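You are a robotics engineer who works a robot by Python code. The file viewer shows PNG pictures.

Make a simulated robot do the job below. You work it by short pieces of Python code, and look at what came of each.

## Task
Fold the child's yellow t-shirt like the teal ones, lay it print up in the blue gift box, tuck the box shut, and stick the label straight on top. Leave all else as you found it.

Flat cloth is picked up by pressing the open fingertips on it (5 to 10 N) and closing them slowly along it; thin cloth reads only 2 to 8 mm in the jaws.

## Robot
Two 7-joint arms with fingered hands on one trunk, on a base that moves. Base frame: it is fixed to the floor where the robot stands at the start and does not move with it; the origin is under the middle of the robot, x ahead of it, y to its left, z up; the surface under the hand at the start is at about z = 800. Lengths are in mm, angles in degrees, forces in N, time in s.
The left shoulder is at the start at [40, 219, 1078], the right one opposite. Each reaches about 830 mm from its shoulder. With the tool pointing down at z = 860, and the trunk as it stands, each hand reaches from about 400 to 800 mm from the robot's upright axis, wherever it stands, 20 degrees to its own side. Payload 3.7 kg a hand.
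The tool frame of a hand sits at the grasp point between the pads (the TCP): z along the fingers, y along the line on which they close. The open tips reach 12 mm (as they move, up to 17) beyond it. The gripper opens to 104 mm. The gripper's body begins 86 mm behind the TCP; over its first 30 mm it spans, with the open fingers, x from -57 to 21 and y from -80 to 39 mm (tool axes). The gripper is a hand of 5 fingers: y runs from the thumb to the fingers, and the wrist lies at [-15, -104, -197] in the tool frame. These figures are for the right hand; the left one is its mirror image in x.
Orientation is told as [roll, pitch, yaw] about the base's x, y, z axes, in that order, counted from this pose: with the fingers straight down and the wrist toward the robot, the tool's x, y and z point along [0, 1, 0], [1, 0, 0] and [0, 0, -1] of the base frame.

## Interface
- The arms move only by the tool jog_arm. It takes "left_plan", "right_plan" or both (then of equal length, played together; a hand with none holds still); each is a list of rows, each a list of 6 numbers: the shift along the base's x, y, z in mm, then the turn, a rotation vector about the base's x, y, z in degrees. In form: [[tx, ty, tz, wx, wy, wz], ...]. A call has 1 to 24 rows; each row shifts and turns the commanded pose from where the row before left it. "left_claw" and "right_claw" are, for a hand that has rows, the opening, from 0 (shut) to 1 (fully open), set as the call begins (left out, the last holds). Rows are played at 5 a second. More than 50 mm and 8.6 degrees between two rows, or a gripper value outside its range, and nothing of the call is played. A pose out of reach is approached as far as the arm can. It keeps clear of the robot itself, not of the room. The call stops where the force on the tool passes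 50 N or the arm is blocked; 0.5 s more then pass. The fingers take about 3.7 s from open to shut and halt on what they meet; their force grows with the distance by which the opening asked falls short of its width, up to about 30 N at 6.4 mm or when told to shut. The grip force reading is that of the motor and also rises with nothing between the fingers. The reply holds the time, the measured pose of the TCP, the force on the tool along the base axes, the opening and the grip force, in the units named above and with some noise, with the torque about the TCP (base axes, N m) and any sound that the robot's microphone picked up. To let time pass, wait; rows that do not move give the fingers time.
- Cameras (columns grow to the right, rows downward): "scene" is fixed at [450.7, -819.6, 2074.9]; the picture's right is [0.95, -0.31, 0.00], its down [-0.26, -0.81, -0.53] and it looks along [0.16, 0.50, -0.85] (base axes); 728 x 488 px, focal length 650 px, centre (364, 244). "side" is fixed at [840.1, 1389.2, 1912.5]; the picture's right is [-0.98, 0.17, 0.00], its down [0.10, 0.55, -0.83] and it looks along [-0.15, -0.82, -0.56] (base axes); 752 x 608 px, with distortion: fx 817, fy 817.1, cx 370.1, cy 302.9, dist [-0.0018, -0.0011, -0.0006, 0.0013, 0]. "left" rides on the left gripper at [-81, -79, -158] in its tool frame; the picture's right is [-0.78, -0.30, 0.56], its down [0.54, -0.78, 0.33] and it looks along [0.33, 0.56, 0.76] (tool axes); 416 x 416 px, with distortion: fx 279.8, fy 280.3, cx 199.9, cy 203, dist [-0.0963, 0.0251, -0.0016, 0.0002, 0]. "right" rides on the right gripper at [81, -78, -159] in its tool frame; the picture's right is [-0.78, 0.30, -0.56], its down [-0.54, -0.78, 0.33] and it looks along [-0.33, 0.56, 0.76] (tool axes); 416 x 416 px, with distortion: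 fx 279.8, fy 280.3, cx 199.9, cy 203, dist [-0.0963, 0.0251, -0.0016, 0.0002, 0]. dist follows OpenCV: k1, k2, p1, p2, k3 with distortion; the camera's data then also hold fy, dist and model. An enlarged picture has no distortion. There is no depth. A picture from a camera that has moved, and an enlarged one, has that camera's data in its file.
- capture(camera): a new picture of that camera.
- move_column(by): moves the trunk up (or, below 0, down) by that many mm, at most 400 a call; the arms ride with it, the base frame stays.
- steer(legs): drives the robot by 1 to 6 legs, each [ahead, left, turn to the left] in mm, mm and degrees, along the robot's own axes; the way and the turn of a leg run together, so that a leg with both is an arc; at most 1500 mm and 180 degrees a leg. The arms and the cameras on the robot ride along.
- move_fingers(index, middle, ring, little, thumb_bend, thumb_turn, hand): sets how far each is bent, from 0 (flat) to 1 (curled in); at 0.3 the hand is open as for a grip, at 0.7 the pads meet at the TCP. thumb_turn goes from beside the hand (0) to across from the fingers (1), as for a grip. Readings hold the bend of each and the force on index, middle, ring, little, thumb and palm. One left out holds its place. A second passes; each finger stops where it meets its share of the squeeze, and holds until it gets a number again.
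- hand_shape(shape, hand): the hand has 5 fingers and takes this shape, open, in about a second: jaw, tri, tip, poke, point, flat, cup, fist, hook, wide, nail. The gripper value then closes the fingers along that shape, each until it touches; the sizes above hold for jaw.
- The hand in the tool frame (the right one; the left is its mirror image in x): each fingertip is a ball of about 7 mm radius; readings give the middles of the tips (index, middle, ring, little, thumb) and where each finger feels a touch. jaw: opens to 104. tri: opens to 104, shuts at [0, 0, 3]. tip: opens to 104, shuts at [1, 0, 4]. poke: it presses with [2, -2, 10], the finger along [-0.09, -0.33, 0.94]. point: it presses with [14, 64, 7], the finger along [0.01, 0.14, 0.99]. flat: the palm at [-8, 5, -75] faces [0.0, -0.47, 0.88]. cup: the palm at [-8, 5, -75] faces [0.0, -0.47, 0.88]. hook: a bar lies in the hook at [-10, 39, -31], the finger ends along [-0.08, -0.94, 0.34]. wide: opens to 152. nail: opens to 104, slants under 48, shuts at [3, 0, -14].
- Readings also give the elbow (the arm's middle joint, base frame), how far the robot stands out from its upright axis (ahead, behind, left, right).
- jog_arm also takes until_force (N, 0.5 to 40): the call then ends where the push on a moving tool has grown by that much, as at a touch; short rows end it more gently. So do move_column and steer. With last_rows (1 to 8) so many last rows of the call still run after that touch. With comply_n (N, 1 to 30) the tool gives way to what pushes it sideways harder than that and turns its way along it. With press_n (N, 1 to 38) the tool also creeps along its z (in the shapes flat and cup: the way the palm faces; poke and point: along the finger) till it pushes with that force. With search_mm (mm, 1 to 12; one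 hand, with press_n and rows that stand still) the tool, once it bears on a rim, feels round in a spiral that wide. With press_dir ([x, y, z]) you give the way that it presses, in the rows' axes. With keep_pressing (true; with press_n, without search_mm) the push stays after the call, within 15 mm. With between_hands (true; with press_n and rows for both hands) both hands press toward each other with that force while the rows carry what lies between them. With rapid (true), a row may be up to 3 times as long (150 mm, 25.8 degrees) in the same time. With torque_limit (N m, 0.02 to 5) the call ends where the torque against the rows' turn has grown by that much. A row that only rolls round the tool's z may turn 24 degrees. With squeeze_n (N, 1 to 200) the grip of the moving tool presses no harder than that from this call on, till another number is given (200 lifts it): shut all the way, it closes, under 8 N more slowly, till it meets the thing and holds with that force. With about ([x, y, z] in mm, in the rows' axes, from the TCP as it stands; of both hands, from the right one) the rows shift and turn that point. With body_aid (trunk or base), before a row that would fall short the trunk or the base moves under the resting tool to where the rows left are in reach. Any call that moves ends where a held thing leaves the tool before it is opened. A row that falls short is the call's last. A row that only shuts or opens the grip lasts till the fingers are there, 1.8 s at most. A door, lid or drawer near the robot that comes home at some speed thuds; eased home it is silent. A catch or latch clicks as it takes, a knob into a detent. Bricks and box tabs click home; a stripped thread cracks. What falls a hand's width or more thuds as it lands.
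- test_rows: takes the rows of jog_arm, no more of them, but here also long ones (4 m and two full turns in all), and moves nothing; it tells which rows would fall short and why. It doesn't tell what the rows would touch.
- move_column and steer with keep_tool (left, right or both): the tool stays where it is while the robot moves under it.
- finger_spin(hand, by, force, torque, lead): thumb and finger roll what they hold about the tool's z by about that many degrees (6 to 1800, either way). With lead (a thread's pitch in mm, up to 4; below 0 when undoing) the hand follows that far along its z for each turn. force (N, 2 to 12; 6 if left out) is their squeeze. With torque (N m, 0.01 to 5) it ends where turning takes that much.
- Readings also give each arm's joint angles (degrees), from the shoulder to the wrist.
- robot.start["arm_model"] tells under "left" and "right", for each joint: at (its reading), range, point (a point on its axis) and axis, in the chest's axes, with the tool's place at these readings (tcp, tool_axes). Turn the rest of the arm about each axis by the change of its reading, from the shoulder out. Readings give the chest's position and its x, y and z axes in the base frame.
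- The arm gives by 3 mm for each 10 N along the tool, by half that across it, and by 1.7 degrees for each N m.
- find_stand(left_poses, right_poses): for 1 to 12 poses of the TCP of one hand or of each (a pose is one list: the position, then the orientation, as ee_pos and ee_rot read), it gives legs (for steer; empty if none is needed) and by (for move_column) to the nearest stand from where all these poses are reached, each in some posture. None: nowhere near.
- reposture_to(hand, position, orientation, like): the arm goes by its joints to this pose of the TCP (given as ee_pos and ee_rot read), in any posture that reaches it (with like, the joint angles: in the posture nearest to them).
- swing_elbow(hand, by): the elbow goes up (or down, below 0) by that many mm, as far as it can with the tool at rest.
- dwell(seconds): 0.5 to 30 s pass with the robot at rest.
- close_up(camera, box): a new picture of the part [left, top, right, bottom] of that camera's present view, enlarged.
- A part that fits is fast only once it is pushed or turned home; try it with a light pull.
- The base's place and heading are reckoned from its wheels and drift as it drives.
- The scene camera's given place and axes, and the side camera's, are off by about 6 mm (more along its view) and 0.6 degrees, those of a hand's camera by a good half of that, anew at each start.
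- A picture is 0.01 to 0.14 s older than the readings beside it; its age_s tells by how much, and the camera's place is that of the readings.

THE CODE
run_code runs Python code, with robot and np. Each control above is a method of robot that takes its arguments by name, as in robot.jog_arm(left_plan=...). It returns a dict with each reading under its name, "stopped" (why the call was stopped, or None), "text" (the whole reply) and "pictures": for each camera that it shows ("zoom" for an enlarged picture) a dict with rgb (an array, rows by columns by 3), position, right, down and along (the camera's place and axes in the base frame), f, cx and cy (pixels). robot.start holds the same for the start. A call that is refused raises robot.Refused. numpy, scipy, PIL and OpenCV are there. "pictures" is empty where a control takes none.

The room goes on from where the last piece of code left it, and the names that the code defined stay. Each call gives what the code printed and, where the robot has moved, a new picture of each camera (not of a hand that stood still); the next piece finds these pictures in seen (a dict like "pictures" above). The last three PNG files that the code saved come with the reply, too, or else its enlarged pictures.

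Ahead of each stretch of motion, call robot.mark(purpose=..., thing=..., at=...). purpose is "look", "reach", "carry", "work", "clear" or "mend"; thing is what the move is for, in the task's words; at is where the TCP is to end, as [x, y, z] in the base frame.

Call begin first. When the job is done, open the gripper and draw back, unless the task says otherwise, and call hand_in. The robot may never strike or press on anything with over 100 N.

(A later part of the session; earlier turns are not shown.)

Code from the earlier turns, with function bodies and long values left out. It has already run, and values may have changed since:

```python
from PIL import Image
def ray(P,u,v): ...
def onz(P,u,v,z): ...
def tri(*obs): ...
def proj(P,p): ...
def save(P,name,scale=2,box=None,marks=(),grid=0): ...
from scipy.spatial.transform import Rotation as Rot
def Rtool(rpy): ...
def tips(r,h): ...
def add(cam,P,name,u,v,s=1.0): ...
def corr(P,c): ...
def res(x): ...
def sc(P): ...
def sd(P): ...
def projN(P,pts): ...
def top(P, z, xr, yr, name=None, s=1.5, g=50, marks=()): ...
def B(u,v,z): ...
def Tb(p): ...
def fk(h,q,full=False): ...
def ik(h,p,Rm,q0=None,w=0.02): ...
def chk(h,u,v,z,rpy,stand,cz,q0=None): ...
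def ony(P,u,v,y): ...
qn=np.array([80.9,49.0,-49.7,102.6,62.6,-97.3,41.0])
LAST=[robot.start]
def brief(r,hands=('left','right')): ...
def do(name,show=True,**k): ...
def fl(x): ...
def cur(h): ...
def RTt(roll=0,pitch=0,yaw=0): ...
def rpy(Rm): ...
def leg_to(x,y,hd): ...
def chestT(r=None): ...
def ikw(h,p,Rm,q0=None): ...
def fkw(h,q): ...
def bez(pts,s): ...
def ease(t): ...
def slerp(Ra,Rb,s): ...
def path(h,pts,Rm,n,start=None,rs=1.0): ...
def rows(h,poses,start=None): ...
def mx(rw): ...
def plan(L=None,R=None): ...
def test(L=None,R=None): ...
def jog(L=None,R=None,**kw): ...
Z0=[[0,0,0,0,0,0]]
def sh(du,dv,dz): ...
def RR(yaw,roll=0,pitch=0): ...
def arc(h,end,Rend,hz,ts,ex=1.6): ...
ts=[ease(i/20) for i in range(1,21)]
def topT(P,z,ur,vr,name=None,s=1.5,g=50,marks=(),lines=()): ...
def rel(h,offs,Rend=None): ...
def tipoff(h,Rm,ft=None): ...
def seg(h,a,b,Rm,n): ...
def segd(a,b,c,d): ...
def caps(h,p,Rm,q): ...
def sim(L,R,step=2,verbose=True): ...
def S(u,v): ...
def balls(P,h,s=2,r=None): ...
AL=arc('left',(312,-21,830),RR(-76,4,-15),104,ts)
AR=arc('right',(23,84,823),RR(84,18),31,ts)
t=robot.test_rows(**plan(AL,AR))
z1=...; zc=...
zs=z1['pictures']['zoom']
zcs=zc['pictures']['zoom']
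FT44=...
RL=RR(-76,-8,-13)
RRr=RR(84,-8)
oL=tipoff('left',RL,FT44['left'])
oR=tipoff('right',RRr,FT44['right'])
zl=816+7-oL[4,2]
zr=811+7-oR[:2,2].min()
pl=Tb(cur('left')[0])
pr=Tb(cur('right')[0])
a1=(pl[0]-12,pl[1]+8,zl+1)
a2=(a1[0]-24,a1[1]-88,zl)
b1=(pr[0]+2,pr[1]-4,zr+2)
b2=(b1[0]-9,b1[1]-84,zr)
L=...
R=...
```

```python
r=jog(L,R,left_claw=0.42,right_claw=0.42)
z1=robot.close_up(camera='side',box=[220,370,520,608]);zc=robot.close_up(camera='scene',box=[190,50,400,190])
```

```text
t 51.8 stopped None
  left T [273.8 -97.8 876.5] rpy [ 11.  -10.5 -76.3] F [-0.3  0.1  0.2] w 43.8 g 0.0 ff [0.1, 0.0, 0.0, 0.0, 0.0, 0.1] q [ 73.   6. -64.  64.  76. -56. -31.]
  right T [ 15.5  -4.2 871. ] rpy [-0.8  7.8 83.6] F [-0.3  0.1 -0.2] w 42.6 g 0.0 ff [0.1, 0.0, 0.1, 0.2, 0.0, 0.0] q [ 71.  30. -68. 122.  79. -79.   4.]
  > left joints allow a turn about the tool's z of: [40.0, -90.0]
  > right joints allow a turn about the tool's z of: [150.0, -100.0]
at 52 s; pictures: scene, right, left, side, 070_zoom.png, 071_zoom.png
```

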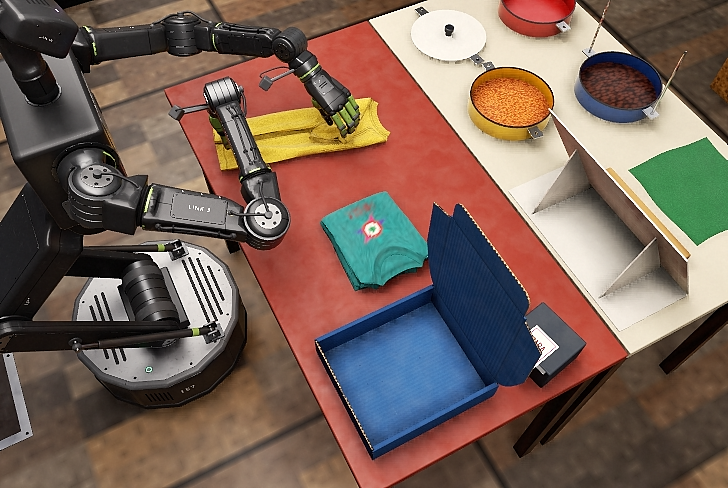

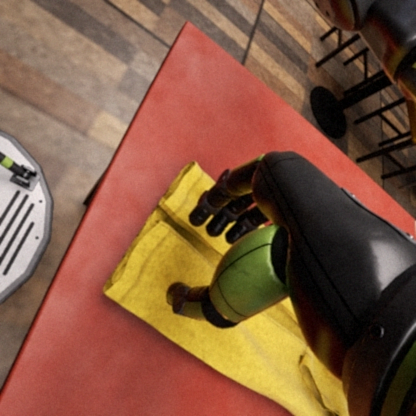

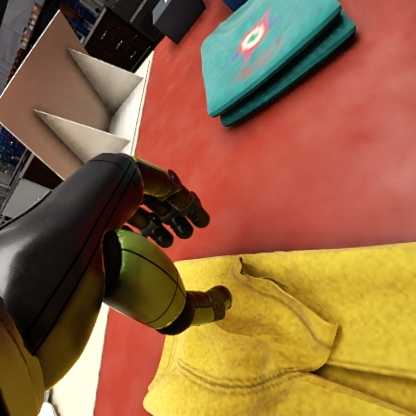

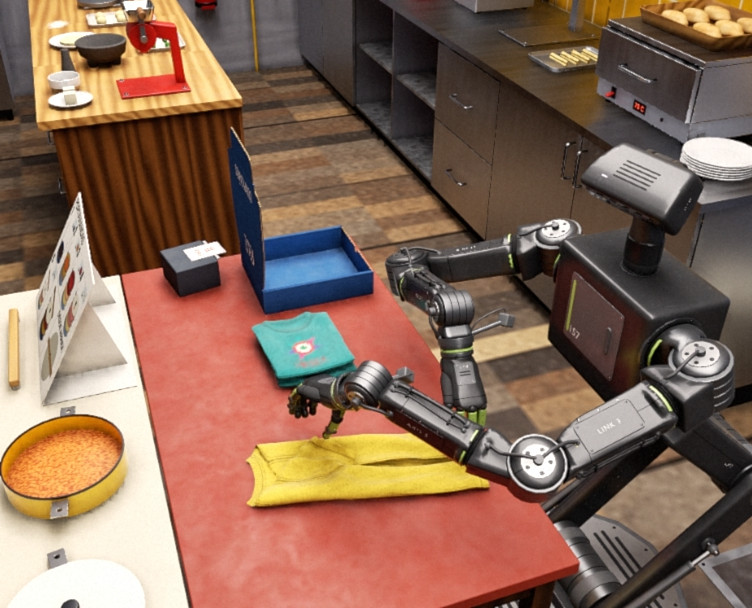

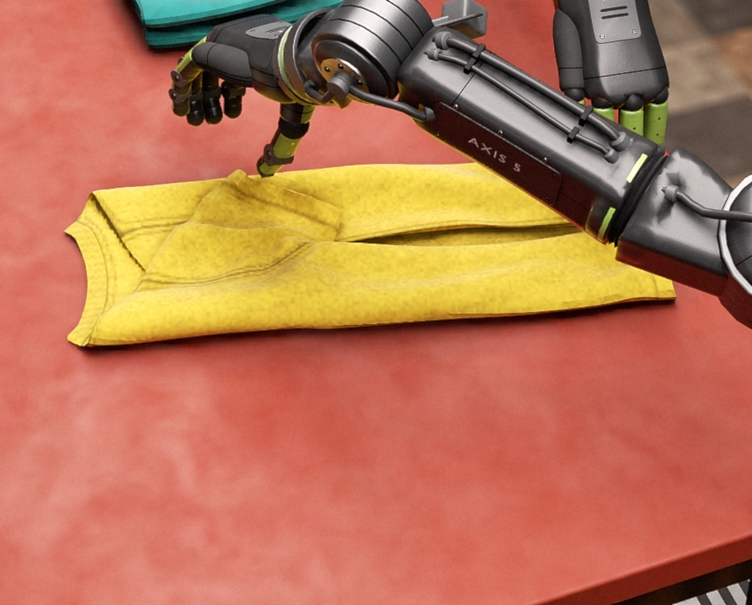

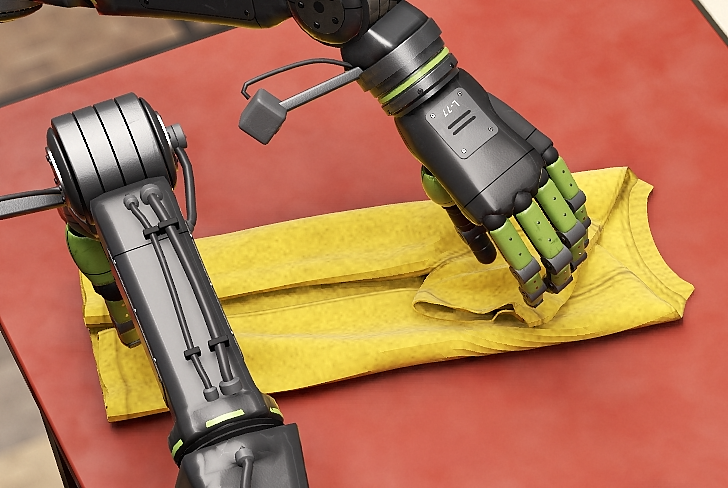

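```python
zs=z1['pictures']['zoom'];zcs=zc['pictures']['zoom']
a=topT(sd(zs),810,(-60,490),(-200,160),None);b=topT(sc(zcs),810,(-60,490),(-200,160),None)
Image.fromarray(np.hstack([a,b])).save('a.png')
for n,(p,q) in {'colL':((653,187),(67,338)),'colR':((695,286),(65,232)),'shL':((628,167),(85,347)),'shR':((683,315),(93,192)),'sltip':((535,326),(240,170)),'cross':((588,243),(145,272))}.items():
    P,e=tri((sc(zcs),*p),(sd(zs),*q));print(n,Tb(P),e)
print('hemL',Tb(onz(sd(zs),675,299,807)),'hemR',Tb(onz(sc(zcs),109,421,806)))
print('Rcam hem',Tb(onz(seen['right'],193,161,806)),Tb(onz(seen['right'],104,292,806)))
```

```text
colL [437.7 -12.3 803.1] [0.1, 0.1]
colR [ 416.8 -116.2  803.7] [1.0, 1.0]
shL [427.7   8.1 811. ] [1.1, 1.1]
shR [ 389.7 -143.2  812.1] [2.6, 2.6]
sltip [ 281.7 -113.9  826.1] [3.7, 3.7]
cross [367.2 -47.6 809.8] [3.7, 3.7]
hemL [ 15.4 104.8 807. ] hemR [-17.8 -41.1 806. ]
Rcam hem [ 14.1 100.3 806. ] [-19.2 -47.  806. ]
at 52 s; pictures: a.png
```

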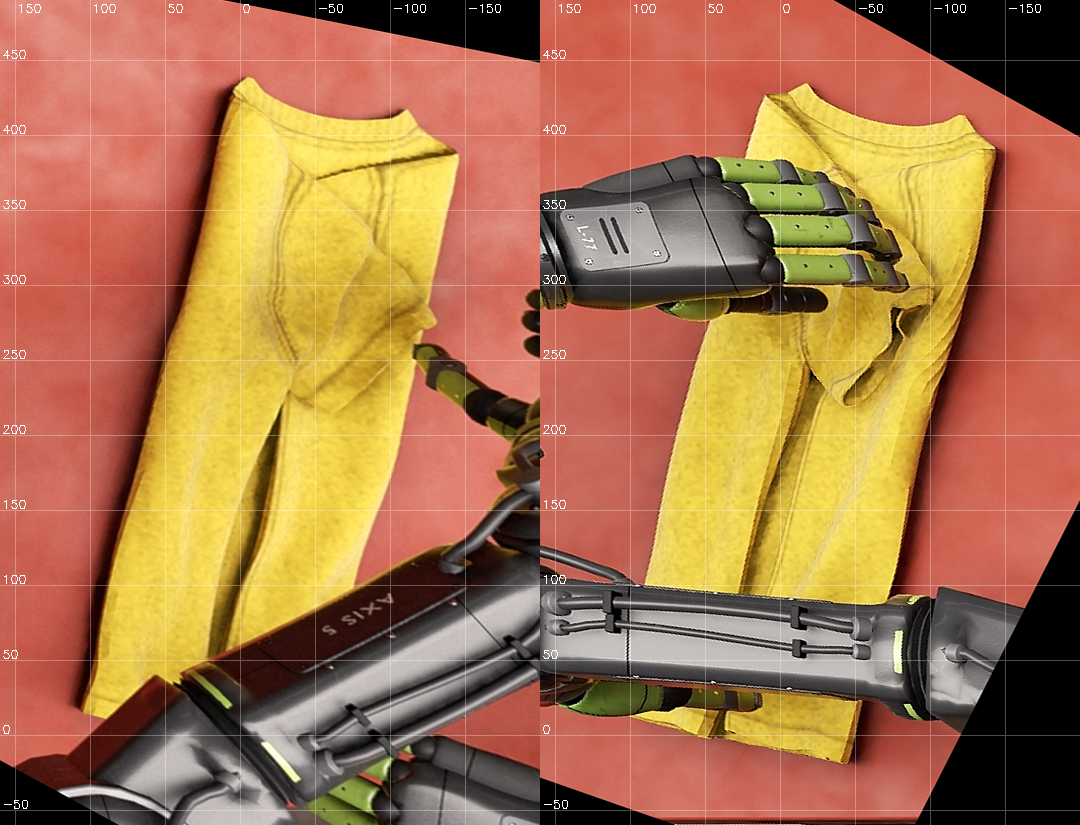

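```python
an=np.radians(-12.4);So=np.array([-1.5,30]);su=np.array([np.cos(an),np.sin(an)]);sv=np.array([-su[1],su[0]])
def Sinv(p): d=np.array(p[:2])-So;return np.array([d@su,d@sv])
def tilt(Rm,ay=0,ax=0): return Rm@Rot.from_euler('y',ay,degrees=True).as_matrix()@Rot.from_euler('x',ax,degrees=True).as_matrix()
robot.mark(purpose='reach',thing='yellow t-shirt, folded sides',at=fl(B(*S(355,-9),830)))
r=do('steer',legs=[[55,0,0]]);print(r['robot x, y, heading'],Tb(r['chest position']))
RL=tilt(RTt(yaw=-84),7);RRr=RTt(yaw=78)
gL=S(352,-8);gR=S(85,-3)
L=path('left',[B(gL[0],gL[1]-8,870),B(gL[0],gL[1],838)],RL,7)
R=path('right',[B(gR[0],gR[1],870),B(gR[0],gR[1],836)],RRr,7)
o=sim(L,R,step=7)
print(ikw('left',B(*S(352,7),820),RL,LAST[0]['left_joint angles']))
print(Sinv((281.7,-113.9)),Sinv((367.2,-47.6)))
```

```text
t 53.4 stopped None
  left T [328.  -96.8 876.6] rpy [ 10.9 -10.5 -76.3] F [-0.3 -0.   0.5] w 43.8 g 0.0 ff [0.0, 0.1, 0.0, 0.1, 0.0, 0.0] q [ 73.   7. -64.  64.  76. -56. -31.]
  right T [ 69.3  -3.3 871.2] rpy [-0.8  7.8 83.6] F [-0.1 -0.3 -0.1] w 42.6 g 0.0 ff [0.0, 0.0, 0.0, 0.0, 0.0, 0.0] q [ 71.  30. -68. 122.  79. -79.   4.]
[179.8, 251.4, 9.8] [-268.     3.4 1076.9]
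6  l [341. -53. 838.] e0 m25 r [ 81.   9. 836.] e0 m21 gap 81 ('cam', 'palm')
(array([ 74.3,   3. , -63.8,  44.3,  85.5, -66.5, -54.4]), np.float64(0.011140744078791382), np.float64(0.005573664471090862), np.float64(25.993437387007162))
[307.5 -79.7] [376.8   3.4]
at 53 s; pictures: scene, right, left, side
```

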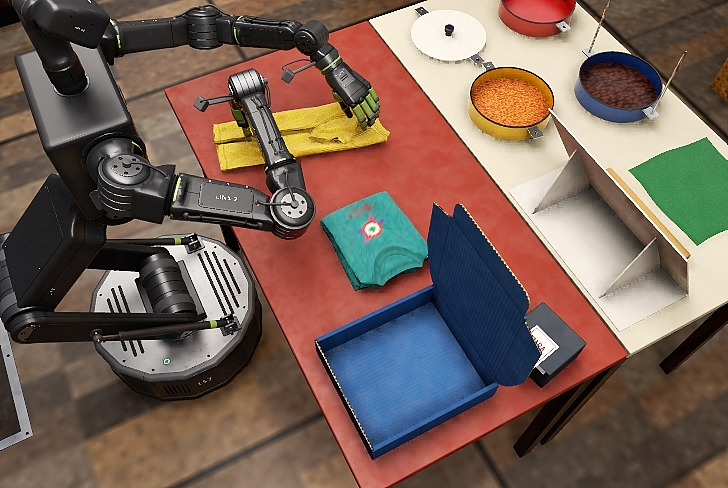

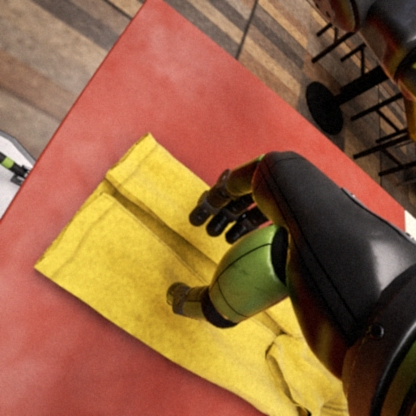

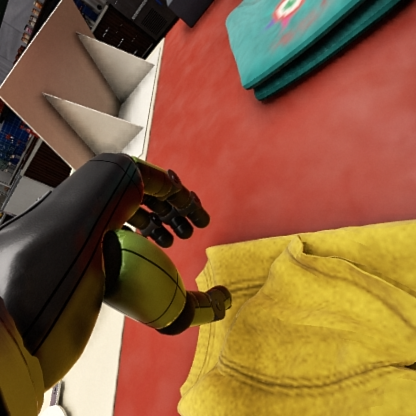

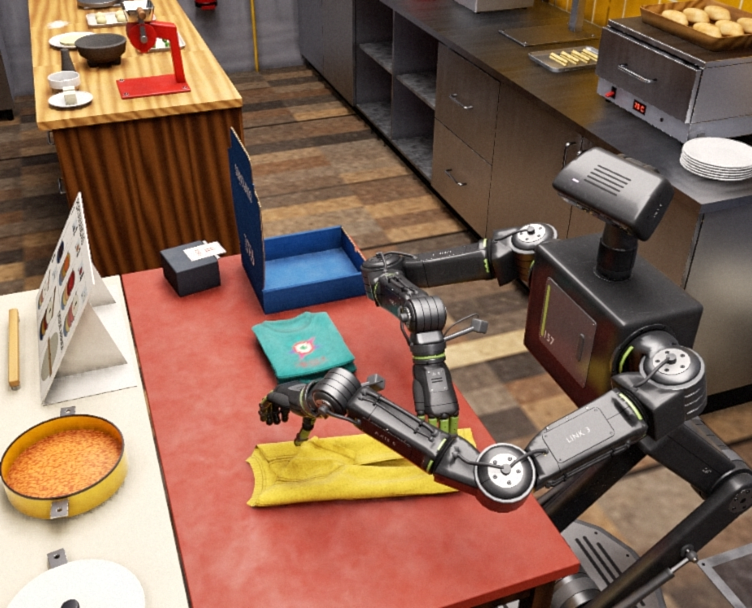

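```python
def ftip(h,w):
    m=1 if h=='right' else -1;y=7+w/2
    return np.array([[6*m,y,4],[-11*m,y,4],[-27*m,y,0],[-42*m,y,-13],[0,-y,3]])
gL=S(360,-8);gR=S(85,-3)
mL=[np.r_[gL,0]+o for o in tipoff('left',RL,ftip('left',66))];mR=[np.r_[gR,0]+o for o in tipoff('right',RRr,ftip('right',56))]
a=topT(seen['left'],814,(150,470),(-180,100),None,s=2,marks=mL);b=topT(seen['right'],812,(-50,270),(-130,150),None,s=2,marks=mR)
Image.fromarray(np.hstack([a,b])).save('a.png')
```

```text
at 53 s; pictures: a.png
```

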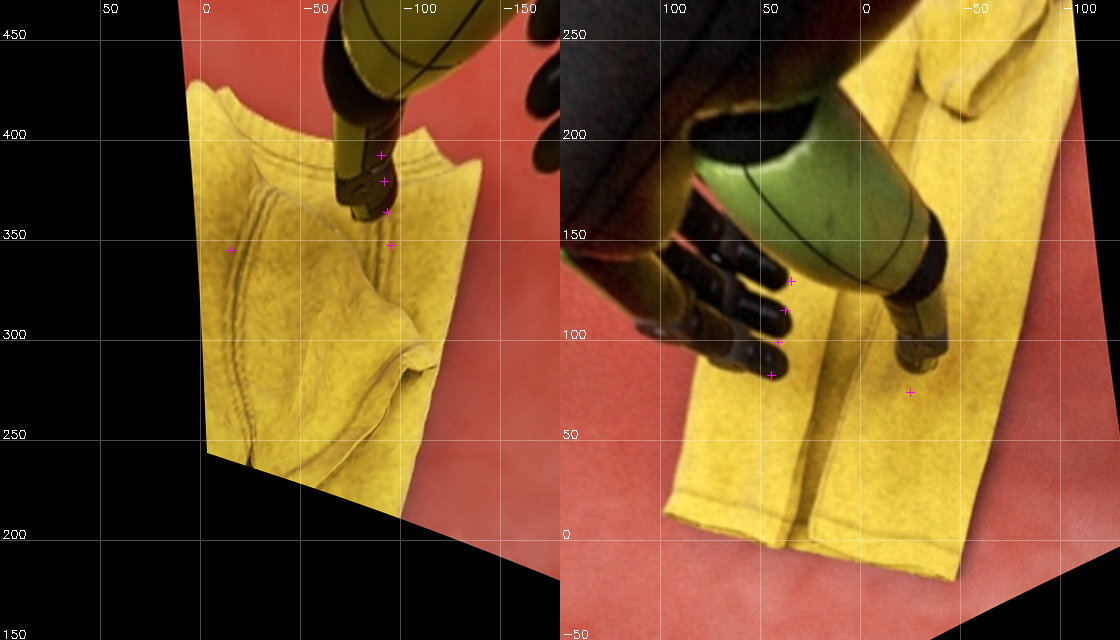

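```python
gL=S(351,-8);gR=S(85,-4)
L=path('left',[B(gL[0],gL[1]-8,870),B(gL[0],gL[1],834)],RL,7)
R=path('right',[B(gR[0],gR[1],870),B(gR[0],gR[1],830)],RRr,7)
r=jog(L,R,left_claw=0.63,right_claw=0.54)
robot.mark(purpose='work',thing='yellow t-shirt, widen the folds to match the teal ones',at=fl(B(gL[0],gL[1],820)))
r=do('jog_arm',left_plan=[sh(0,0,-6),sh(0,0,-3)]+Z0*3,right_plan=[sh(0,0,-6),sh(0,0,-3)]+Z0*3,press_n=4)
r=do('jog_arm',left_plan=[sh(1.7*sv[0],1.7*sv[1],0)]*7+Z0*3,right_plan=[sh(0.5*sv[0],0.5*sv[1],0)]*7+Z0*3,press_n=4,left_claw=1.0,right_claw=0.98)
z1=robot.close_up(camera='side',box=[220,370,520,608]);zc=robot.close_up(camera='scene',box=[190,50,400,190])
```

```text
t 55.3 stopped None
  left T [339.4 -53.  833.5] rpy [  7.1  -0.4 -83.9] F [-0.1 -0.3  0.1] w 64.8 g 0.0 ff [0.1, 0.0, 0.1, 0.1, 0.0, 0.1] q [ 75.   2. -63.  47.  84. -67. -51.]
  right T [ 80.6   7.7 830. ] rpy [-0.2  0.1 78. ] F [ 0.2 -0.4  0. ] w 55.8 g 0.0 ff [0.0, 0.1, 0.0, 0.0, 0.0, 0.1] q [ 62.  34. -69. 123.  69. -69.   5.]
  > left joints allow a turn about the tool's z of: [10.0, -140.0]
  > right joints allow a turn about the tool's z of: [140.0, -190.0]
t 56.8 stopped None
  left T [339.9 -53.7 819.9] rpy [  7.2  -0.3 -83.8] F [ 0.  -0.5  3.4] w 66.9 g 0.1 ff [0.1, 0.0, 0.0, 0.0, 0.1, 0.1] q [ 74.   2. -63.  46.  83. -66. -52.]
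  right T [ 80.6   7.5 815.5] rpy [-0.3 -0.1 78. ] F [ 0.2 -0.5  2.9] w 56.1 g 0.0 ff [0.0, 0.0, 0.0, 0.1, 0.1, 0.0] q [ 60.  34. -70. 122.  68. -67.   4.]
  > left joints allow a turn about the tool's z of: [10.0, -140.0]
  > right joints allow a turn about the tool's z of: [140.0, -190.0]
t 59.2 stopped None
  left T [342.9 -41.7 818.9] rpy [  7.1   0.  -83.9] F [-0.4 -0.5  1.1] w 94.8 g 0.2 ff [0.0, 0.0, 0.0, 0.1, 0.0, 0.1] q [ 74.   3. -63.  46.  84. -67. -53.]
  right T [ 81.5  11.6 813. ] rpy [-0.4 -0.3 78.1] F [ 0.3 -0.1  4.3] w 95.1 g 0.0 ff [0.0, 0.0, 0.0, 0.0, 0.0, 0.1] q [ 60.  34. -71. 122.  67. -67.   4.]
  > left joints allow a turn about the tool's z of: [10.0, -140.0]
  > right joints allow a turn about the tool's z of: [140.0, -190.0]
at 60 s; pictures: scene, right, left, side, 078_zoom.png, 079_zoom.png
```

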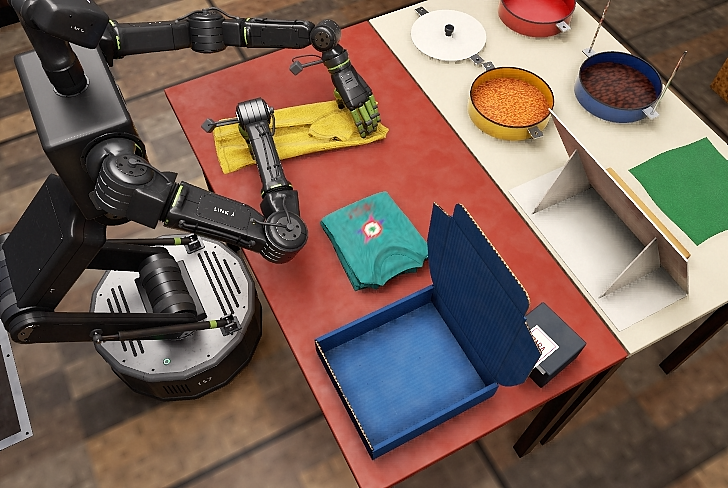

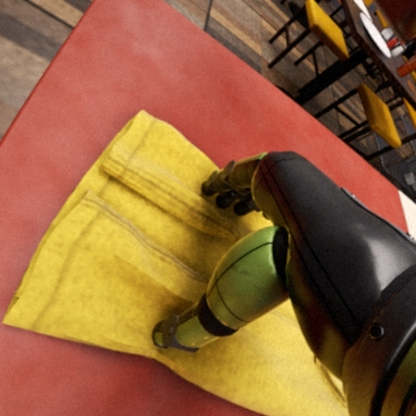

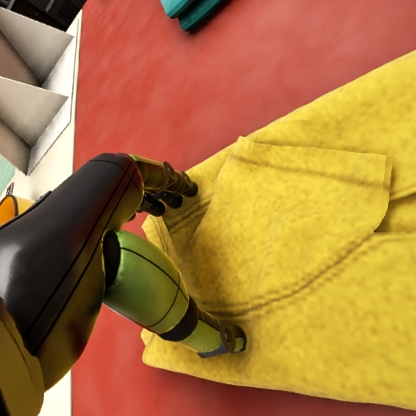

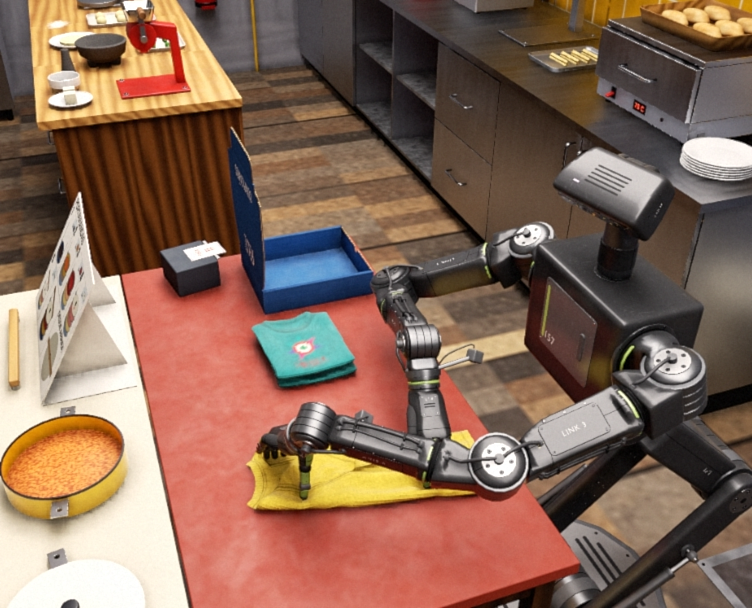

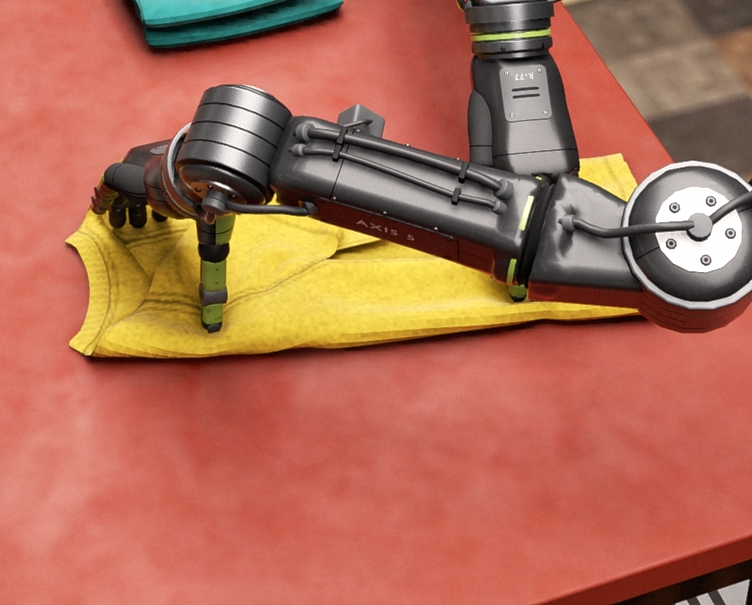

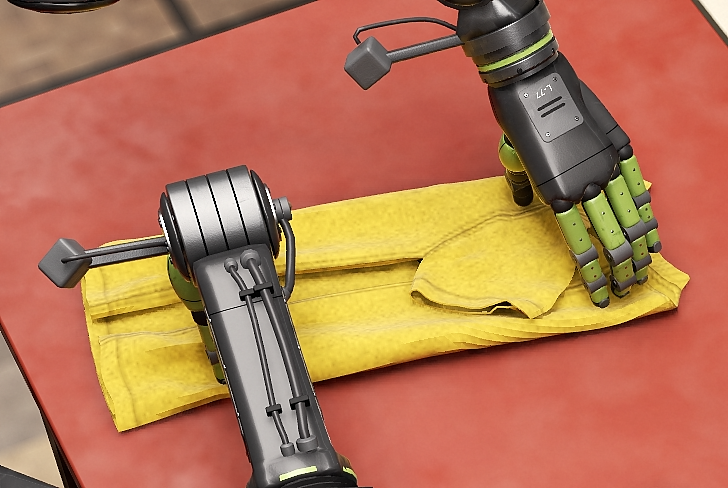

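```python
zs=z1['pictures']['zoom'];zcs=zc['pictures']['zoom']
a=topT(sd(zs),810,(-60,490),(-200,160),None);b=topT(sc(zcs),810,(-60,490),(-200,160),None)
Image.fromarray(np.hstack([a,b])).save('a.png')
for n,p in {'colL':(69,346),'colR':(66,241),'shL':(90,356),'e330':(210,356),'e250':(310,347),'e170':(410,340),'e80':(520,321),'e20':(630,316)}.items(): print(n,Tb(onz(sd(zs),*p,805)),Sinv(Tb(onz(sd(zs),*p,805))))
for n,p in {'colR':(690,279),'shR':(677,306),'e330':(580,331),'e250':(470,347),'e170':(360,371),'hemR':(119,431)}.items(): print(n,Tb(onz(sc(zcs),*p,806)),Sinv(Tb(onz(sc(zcs),*p,806))))
print('Rcam hem',[Sinv(Tb(onz(seen['right'],*p,806))) for p in[(141,110),(3,322)]])
print('Lcam sh',[Tb(onz(seen['left'],*p,808)) for p in[(142,360),(142,226)]])
```

```text
colL [438.3  -2.7 805. ] [436.6  62.5]
colR [ 417.4 -104.9  805. ] [438.1 -41.8]
shL [426.5  11.4 805. ] [422.   73.7]
e330 [347.   40.2 805. ] [338.2  84.7]
e250 [278.1  56.2 805. ] [267.5  85.7]
e170 [209.2  74.2 805. ] [196.3  88.5]
e80 [128.7  84.3 805. ] [115.4  81. ]
e20 [ 52.3 106.9 805. ] [36.  86.6]
colR [ 416.7 -110.3  806. ] [438.5 -47.2]
shR [ 395.3 -129.3  806. ] [421.8 -70.4]
e330 [ 320.1 -118.4  806. ] [346.  -75.8]
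e250 [241.4 -95.6 806. ] [264.2 -70.5]
e170 [160.5 -80.  806. ] [181.8 -72.6]
hemR [-14.7 -52.8 806. ] [  4.9 -83.8]
Rcam hem [array([ 0.6, 81.6]), array([  4. , -83.3])]
Lcam sh [array([434.5,   9.6, 808. ]), array([ 411.9, -102.6,  808. ])]
at 60 s; pictures: a.png
```

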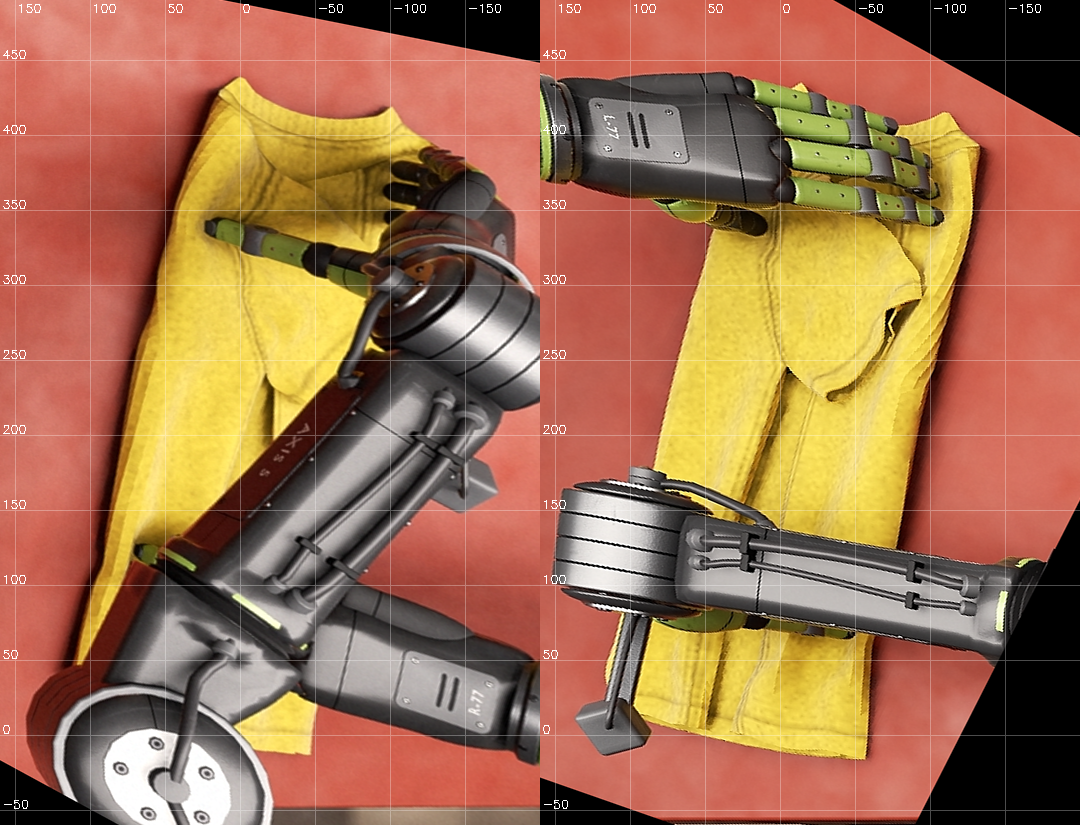

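```python
def HO(h,yaw,out=0,pitch=0):
    # yaw in table frame; out = wrist leans outward; pitch>0 = fingers (tool +y side) lower than thumb
    s=1 if h=='right' else -1
    return tilt(RTt(yaw=yaw),ay=s*out,ax=pitch)
print(tipoff('right',HO('right',0,10,4),np.r_[ftip('right',42),[[81,-78,-159],[-15,-104,-197]]]))
for yl,yr,o_ in [(-26,12,10),(-22,16,10),(-30,8,8)]:
    RL=HO('left',yl,o_,4);RRr=HO('right',yr,o_,4)
    gL=S(413,60);gR=S(413,-44)
    o=sim([(B(*gL,818),RL)],[(B(*gR,818),RRr)],step=1);print(ikw('left',B(*gL,818),RL,qn)[0])
```

```text
[[ 27.7   6.9  -4.8]
 [ 27.7  -9.8  -7.8]
 [ 27.9 -26.3  -6.6]
 [ 28.8 -43.3   3.6]
 [-28.1   0.2  -1. ]
 [-66.7  51.3 175.6]
 [-90.  -50.2 198.1]]
0  l [415.  -0. 818.] e0 m19 r [ 392. -102.  818.] e0 m44 gap 1 ('cam', 'cam')
[ 78.   -4.4 -56.6  22.3  65.9 -58.6  -3.7]
0  l [415.  -0. 818.] e0 m21 r [ 392. -102.  818.] e0 m44 gap 2 ('cam', 'cam')
[ 76.9  -2.5 -58.6  27.8  63.3 -58.7   4.7]
0  l [415.  -0. 818.] e0 m15 r [ 392. -102.  818.] e0 m44 gap -11 ('cam', 'cam')
[ 79.3  -6.4 -55.8  17.9  66.9 -58.6 -10.7]
at 60 s; pictures: none, as the robot has not moved
```

```python
for yl,yr,o_,vl,vr in [(-26,20,13,64,-50),(-24,24,13,64,-50),(-28,18,15,64,-50),(-26,20,16,64,-50)]:
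    RL=HO('left',yl,o_,4);RRr=HO('right',yr,o_,4)
    gL=S(412,vl);gR=S(412,vr)
    o=sim([(B(*gL,820),RL)],[(B(*gR,820),RRr)],step=1);print(ikw('left',B(*gL,820),RL,qn)[0])
RL=HO('left',-27,14,4);RRr=HO('right',18,14,4)
L=path('left',[B(343,-42,880),B(gL[0],gL[1]+10,890),B(*gL,838)],RL,14)
R=path('right',[B(80,0,890),B(120,-200,900),B(gR[0],gR[1]-50,900),B(*gR,838)],RRr,14)
o=sim(L,R,step=1);t=test(L,R)
```

```text
0  l [415.   4. 820.] e0 m18 r [ 390. -107.  820.] e0 m45 gap 39 ('cam', 'cam')
[ 78.2  -4.2 -53.9  20.1  68.  -59.1  -6.6]
0  l [415.   4. 820.] e0 m21 r [ 390. -107.  820.] e0 m44 gap 42 ('cam', 'cam')
[ 77.3  -2.8 -55.2  24.   66.7 -59.   -1.8]
0  l [415.   4. 820.] e1 m9 r [ 390. -107.  820.] e0 m45 gap 50 ('cam', 'cam')
[ 80.2  -7.  -49.8  11.4  70.4 -58.8 -14.8]
0  l [415.   4. 820.] e0 m12 r [ 390. -107.  820.] e0 m45 gap 56 ('cam', 'cam')
[ 79.1  -5.6 -50.7  14.9  70.2 -58.8 -10.8]
0  l [343. -42. 824.] e0 m26 r [ 82.   7. 827.] e0 m21 gap 82 ('cam', 'palm')
1  l [344. -41. 831.] e0 m27 r [ 85.  -7. 844.] e0 m20 gap 77 ('cam', 'palm')
2  l [346. -39. 839.] e0 m27 r [ 95. -29. 859.] e0 m19 gap 72 ('cam', 'palm')
3  l [350. -36. 848.] e0 m28 r [111. -55. 872.] e0 m20 gap 71 ('cam', 'fing')
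4  l [356. -32. 857.] e0 m28 r [135. -82. 880.] e0 m24 gap 72 ('cam', 'fing')
5  l [364. -26. 865.] e0 m28 r [ 166. -106.  886.] e0 m29 gap 81 ('cam', 'fing')
6  l [374. -19. 869.] e0 m28 r [ 202. -125.  889.] e0 m36 gap 94 ('cam', 'fing')
7  l [384. -11. 872.] e0 m27 r [ 240. -137.  888.] e0 m45 gap 109 ('cam', 'palm')
8  l [394.  -4. 870.] e0 m25 r [ 279. -143.  885.] e0 m49 gap 109 ('fing', 'fing')
9  l [404.   1. 865.] e0 m24 r [ 316. -143.  880.] e0 m50 gap 102 ('fing', 'fing')
10  l [410.   4. 858.] e0 m20 r [ 348. -137.  872.] e0 m51 gap 93 ('fing', 'fing')
11  l [413.   5. 850.] e0 m17 r [ 372. -128.  861.] e0 m52 gap 78 ('cam', 'cam')
12  l [414.   5. 843.] e0 m16 r [ 387. -117.  849.] e0 m48 gap 58 ('cam', 'cam')
13  l [415.   4. 838.] e0 m16 r [ 390. -107.  838.] e0 m47 gap 43 ('cam', 'cam')
{'left_plan': (np.float64(12.9), np.float64(5.7)), 'right_plan': (np.float64(40.7), np.float64(5.8))}
every row is in reach
left fingertips at the last pose, as now bent (base frame): [[908.0, 340.0, 833.0], [913.0, 355.0, 827.0], [920.0, 370.0, 827.0], [924.0, 390.0, 842.0], [802.0, 380.0, 840.0]]
right fingertips at the last pose, as now bent (base frame): [[897.0, 283.0, 831.0], [904.0, 268.0, 826.0], [913.0, 253.0, 825.0], [922.0, 236.0, 840.0], [801.0, 224.0, 840.0]]
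at 63 s; pictures: scene, side
```

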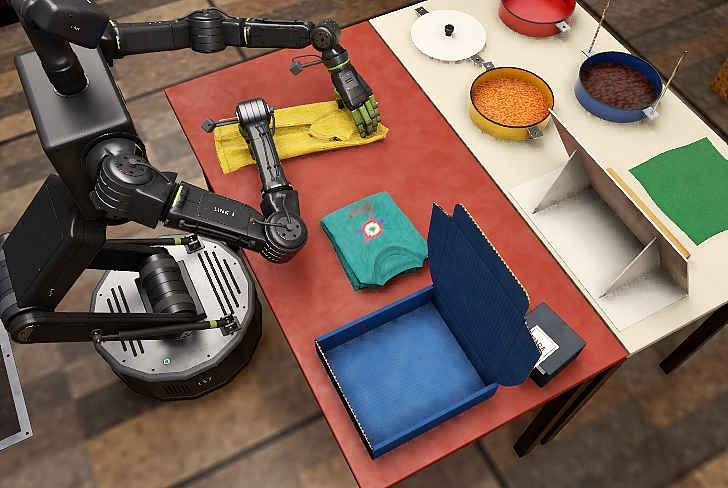

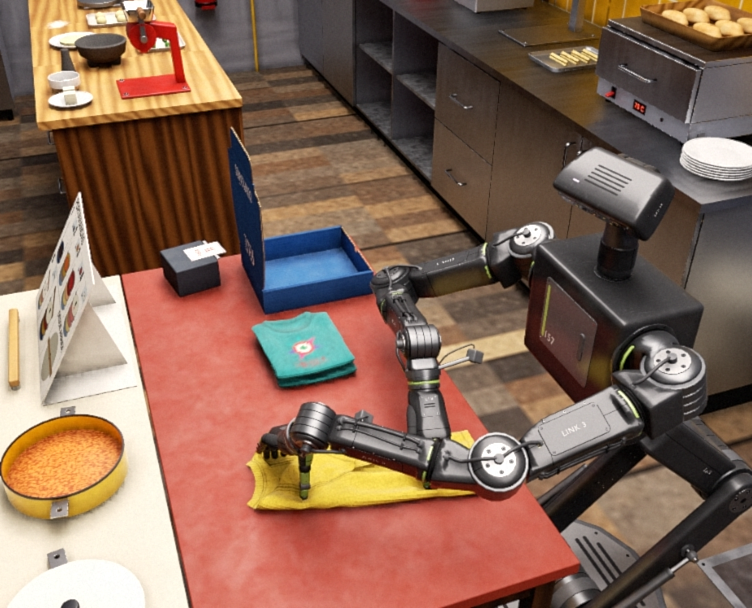

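```python
RL=HO('left',-28,9,4);RRr=HO('right',21,9,4)
gL=S(413,63);gR=S(411,-50)
def lift_then(h,dz,pts,Rm,n,rs=1.0):
    A=rel(h,[(0,0,dz*0.5),(0,0,dz)]);return A+path(h,pts,Rm,n,start=A[-1],rs=rs)
L=lift_then('left',26,[B(350,-36,880),B(gL[0],gL[1]+8,885),B(*gL,836)],RL,13)
R=lift_then('right',28,[B(90,-10,890),B(150,-180,900),B(gR[0],gR[1]-40,900),B(*gR,836)],RRr,13)
o=sim(L,R,step=5);t=robot.test_rows(**plan(L,R));print(t['text'][:100])
if 'every row' in t['text']:
    robot.mark(purpose='reach',thing='yellow t-shirt, shoulders',at=fl(B(*gL,820)))
    r=jog(L,R,left_claw=0.41,right_claw=0.41)
    z1=robot.close_up(camera='side',box=[220,370,520,608]);zc=robot.close_up(camera='scene',box=[190,50,400,190])
```

```text
4  l [352. -35. 861.] e0 m27 r [109. -38. 874.] e0 m21 gap 70 ('cam', 'palm')
9  l [397.  -5. 869.] e0 m24 r [ 273. -132.  887.] e0 m45 gap 94 ('cam', 'palm')
14  l [415.   3. 836.] e0 m20 r [ 389. -107.  836.] e0 m45 gap 21 ('cam', 'cam')
every row is in reach
left fingertips at the last pose, as now bent (base frame): [[908.0, 338.0, 83
t 69.3 stopped None
  left T [415.3   3.6 835.9] rpy [ -9.    3.8 -28.7] F [ 0.1  0.9 -0.4] w 42.6 g 0.0 ff [0.0, 0.1, 0.1, 0.0, 0.0, 0.1] q [ 82.  -0. -71.  28.  79. -58.  -1.]
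  right T [ 388.9 -107.2  833.9] rpy [ 9.5  4.3 21.5] F [ 0.4 -0.2 -0.6] w 42.0 g 0.0 ff [0.0, 0.1, 0.1, 0.0, 0.1, 0.0] q [ 74.  22. -63.  59.  69. -65.  13.]
  > left joints allow a turn about the tool's z of: [0.0, -50.0]
  > right joints allow a turn about the tool's z of: [80.0, -40.0]
at 69 s; pictures: scene, right, left, side, 085_zoom.png, 086_zoom.png
```

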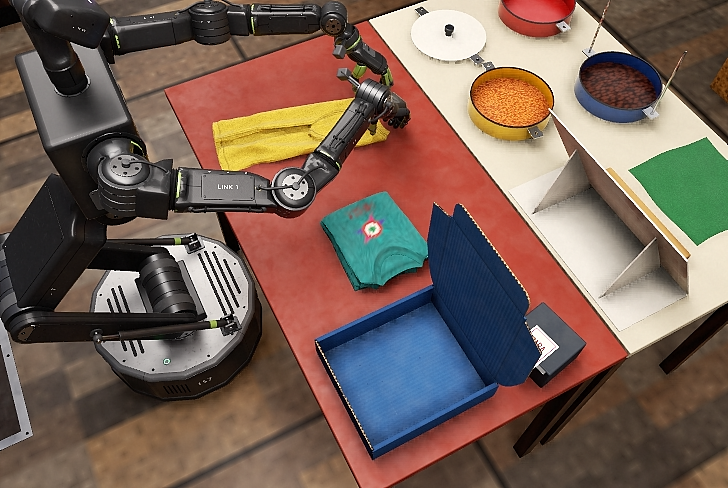

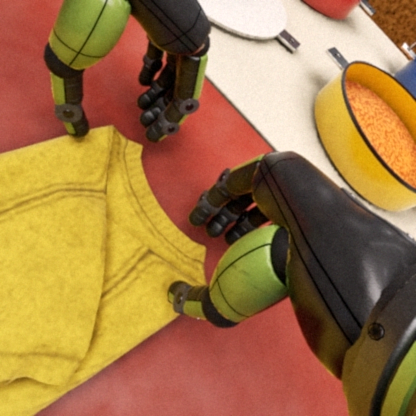

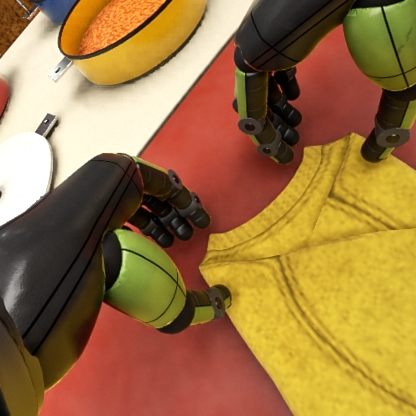

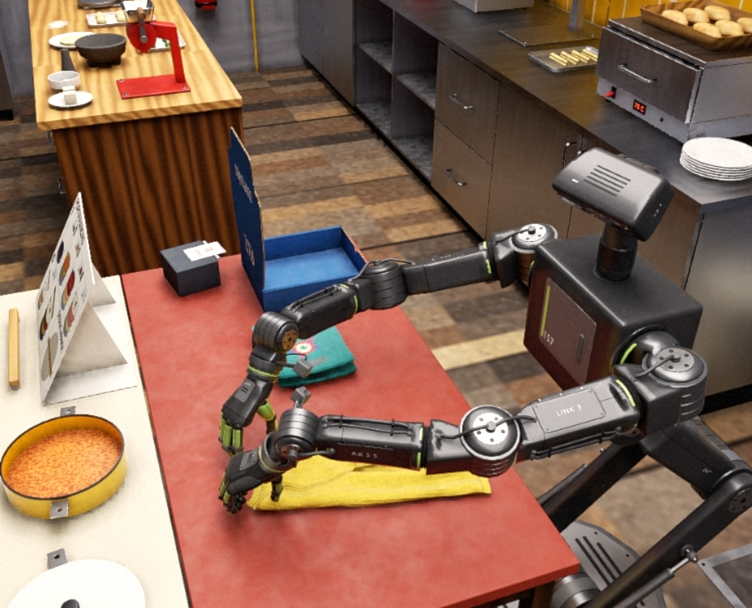

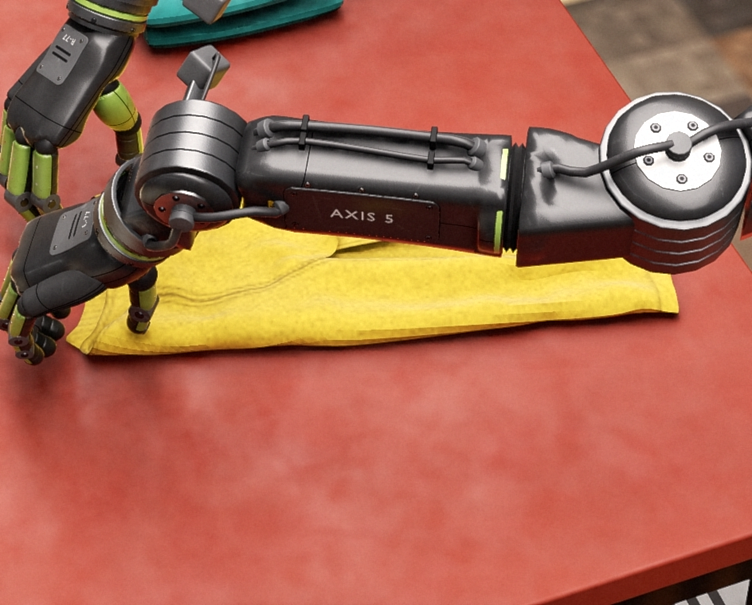

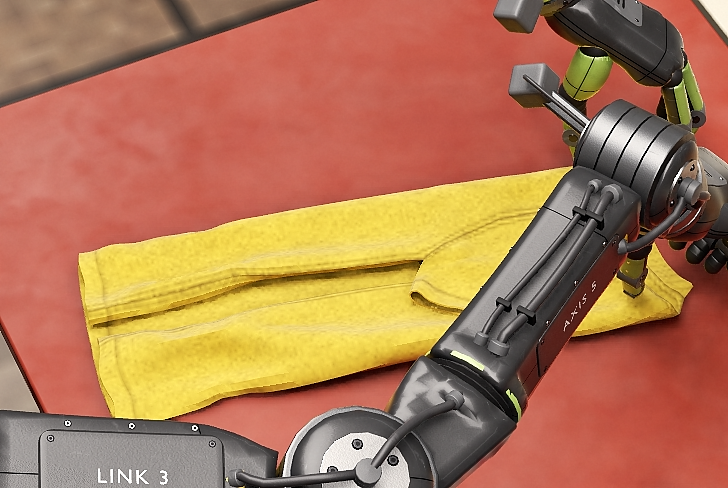

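```python
a=topT(seen['left'],806,(320,480),(-150,70),None,s=3,marks=[Tb(p) for p in tips(LAST[0],'left')],g=25)
b=topT(seen['right'],806,(320,480),(-160,60),None,s=3,marks=[Tb(p) for p in tips(LAST[0],'right')],g=25)
Image.fromarray(np.hstack([a,b])).save('a.png')
zs=z1['pictures']['zoom'];zcs=zc['pictures']['zoom']
print('hemL',Tb(onz(sd(zs),678,313,805)),Tb(onz(sc(zcs),79,254,812)),'gap',Tb(onz(sc(zcs),89,328,806)))
```

```text
hemL [ 18.5 116.1 805. ] [ 18.  113.3 812. ] gap [  0.1  47.1 806. ]
at 69 s; pictures: a.png
```

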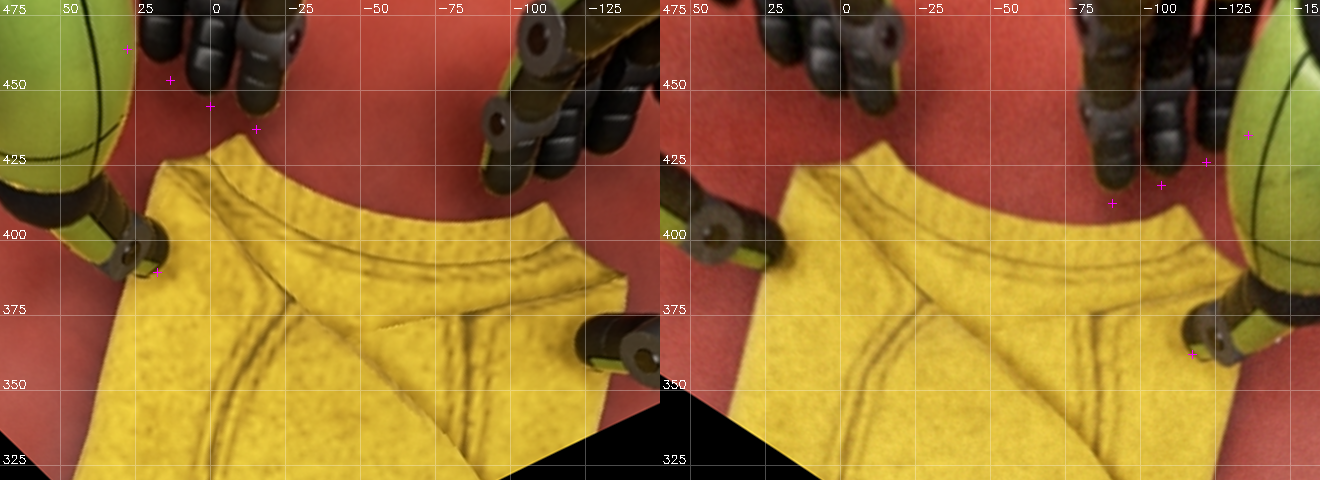

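```python
robot.mark(purpose='work',thing='yellow t-shirt, pinch the shoulders',at=fl(B(*gL,817)))
r=do('jog_arm',left_plan=[sh(-3,-5,-7),sh(0,0,-4)]+Z0*3,right_plan=[sh(-2,-1,-6),sh(0,0,-4)]+Z0*3,press_n=7)
def back(h,steps):
    y=cur(h)[1][:,1].copy();y[2]=0;y/=np.linalg.norm(y);return [fl(-s*y)+[0.,0.,0.] for s in steps]
st_=[5,3.5,3,3,3,2,1.5]
r=do('jog_arm',left_plan=back('left',st_)+Z0*4,right_plan=back('right',st_)+Z0*4,left_claw=0,right_claw=0,press_n=7)
z1=robot.close_up(camera='left',box=[120,170,280,330]);z2=robot.close_up(camera='right',box=[110,170,270,330])
```

```text
t 70.8 stopped None
  left T [411.7  -2.9 818.7] rpy [ -8.7   3.3 -28.6] F [1.1 2.3 6.6] w 42.9 g 0.1 ff [0.0, 6.2, 0.2, 0.1, 0.0, 0.0] q [ 80.  -1. -71.  28.  77. -56.  -1.]
  right T [ 386.4 -106.1  816.4] rpy [ 9.4  3.8 21.5] F [ 1.2 -1.   5.3] w 42.6 g 0.2 ff [0.0, 4.7, 0.8, 0.1, 0.0, 0.0] q [ 72.  22. -63.  59.  68. -63.  13.]
  > left joints allow a turn about the tool's z of: [0.0, -50.0]
  > right joints allow a turn about the tool's z of: [80.0, -40.0]
t 73.5 stopped None
  left T [390.3   5.9 818.7] rpy [ -9.3   3.6 -28.8] F [-1.7 -0.8  7. ] w 0.0 g 29.9 ff [0.0, 0.2, 0.0, 0.1, 0.0, 0.1] q [ 78.   7. -72.  44.  75. -58.   8.]
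  right T [ 365.5 -112.6  815.6] rpy [ 9.6  4.1 21.6] F [0.2 2.  6.6] w 0.0 g 29.9 ff [0.0, 0.2, 0.0, 0.0, 0.0, 0.0] q [ 70.  26. -63.  67.  67. -64.  16.]
  > left joints allow a turn about the tool's z of: [20.0, -60.0]
  > right joints allow a turn about the tool's z of: [90.0, -50.0]
at 75 s; pictures: scene, right, left, side, 090_zoom.png, 091_zoom.png
```

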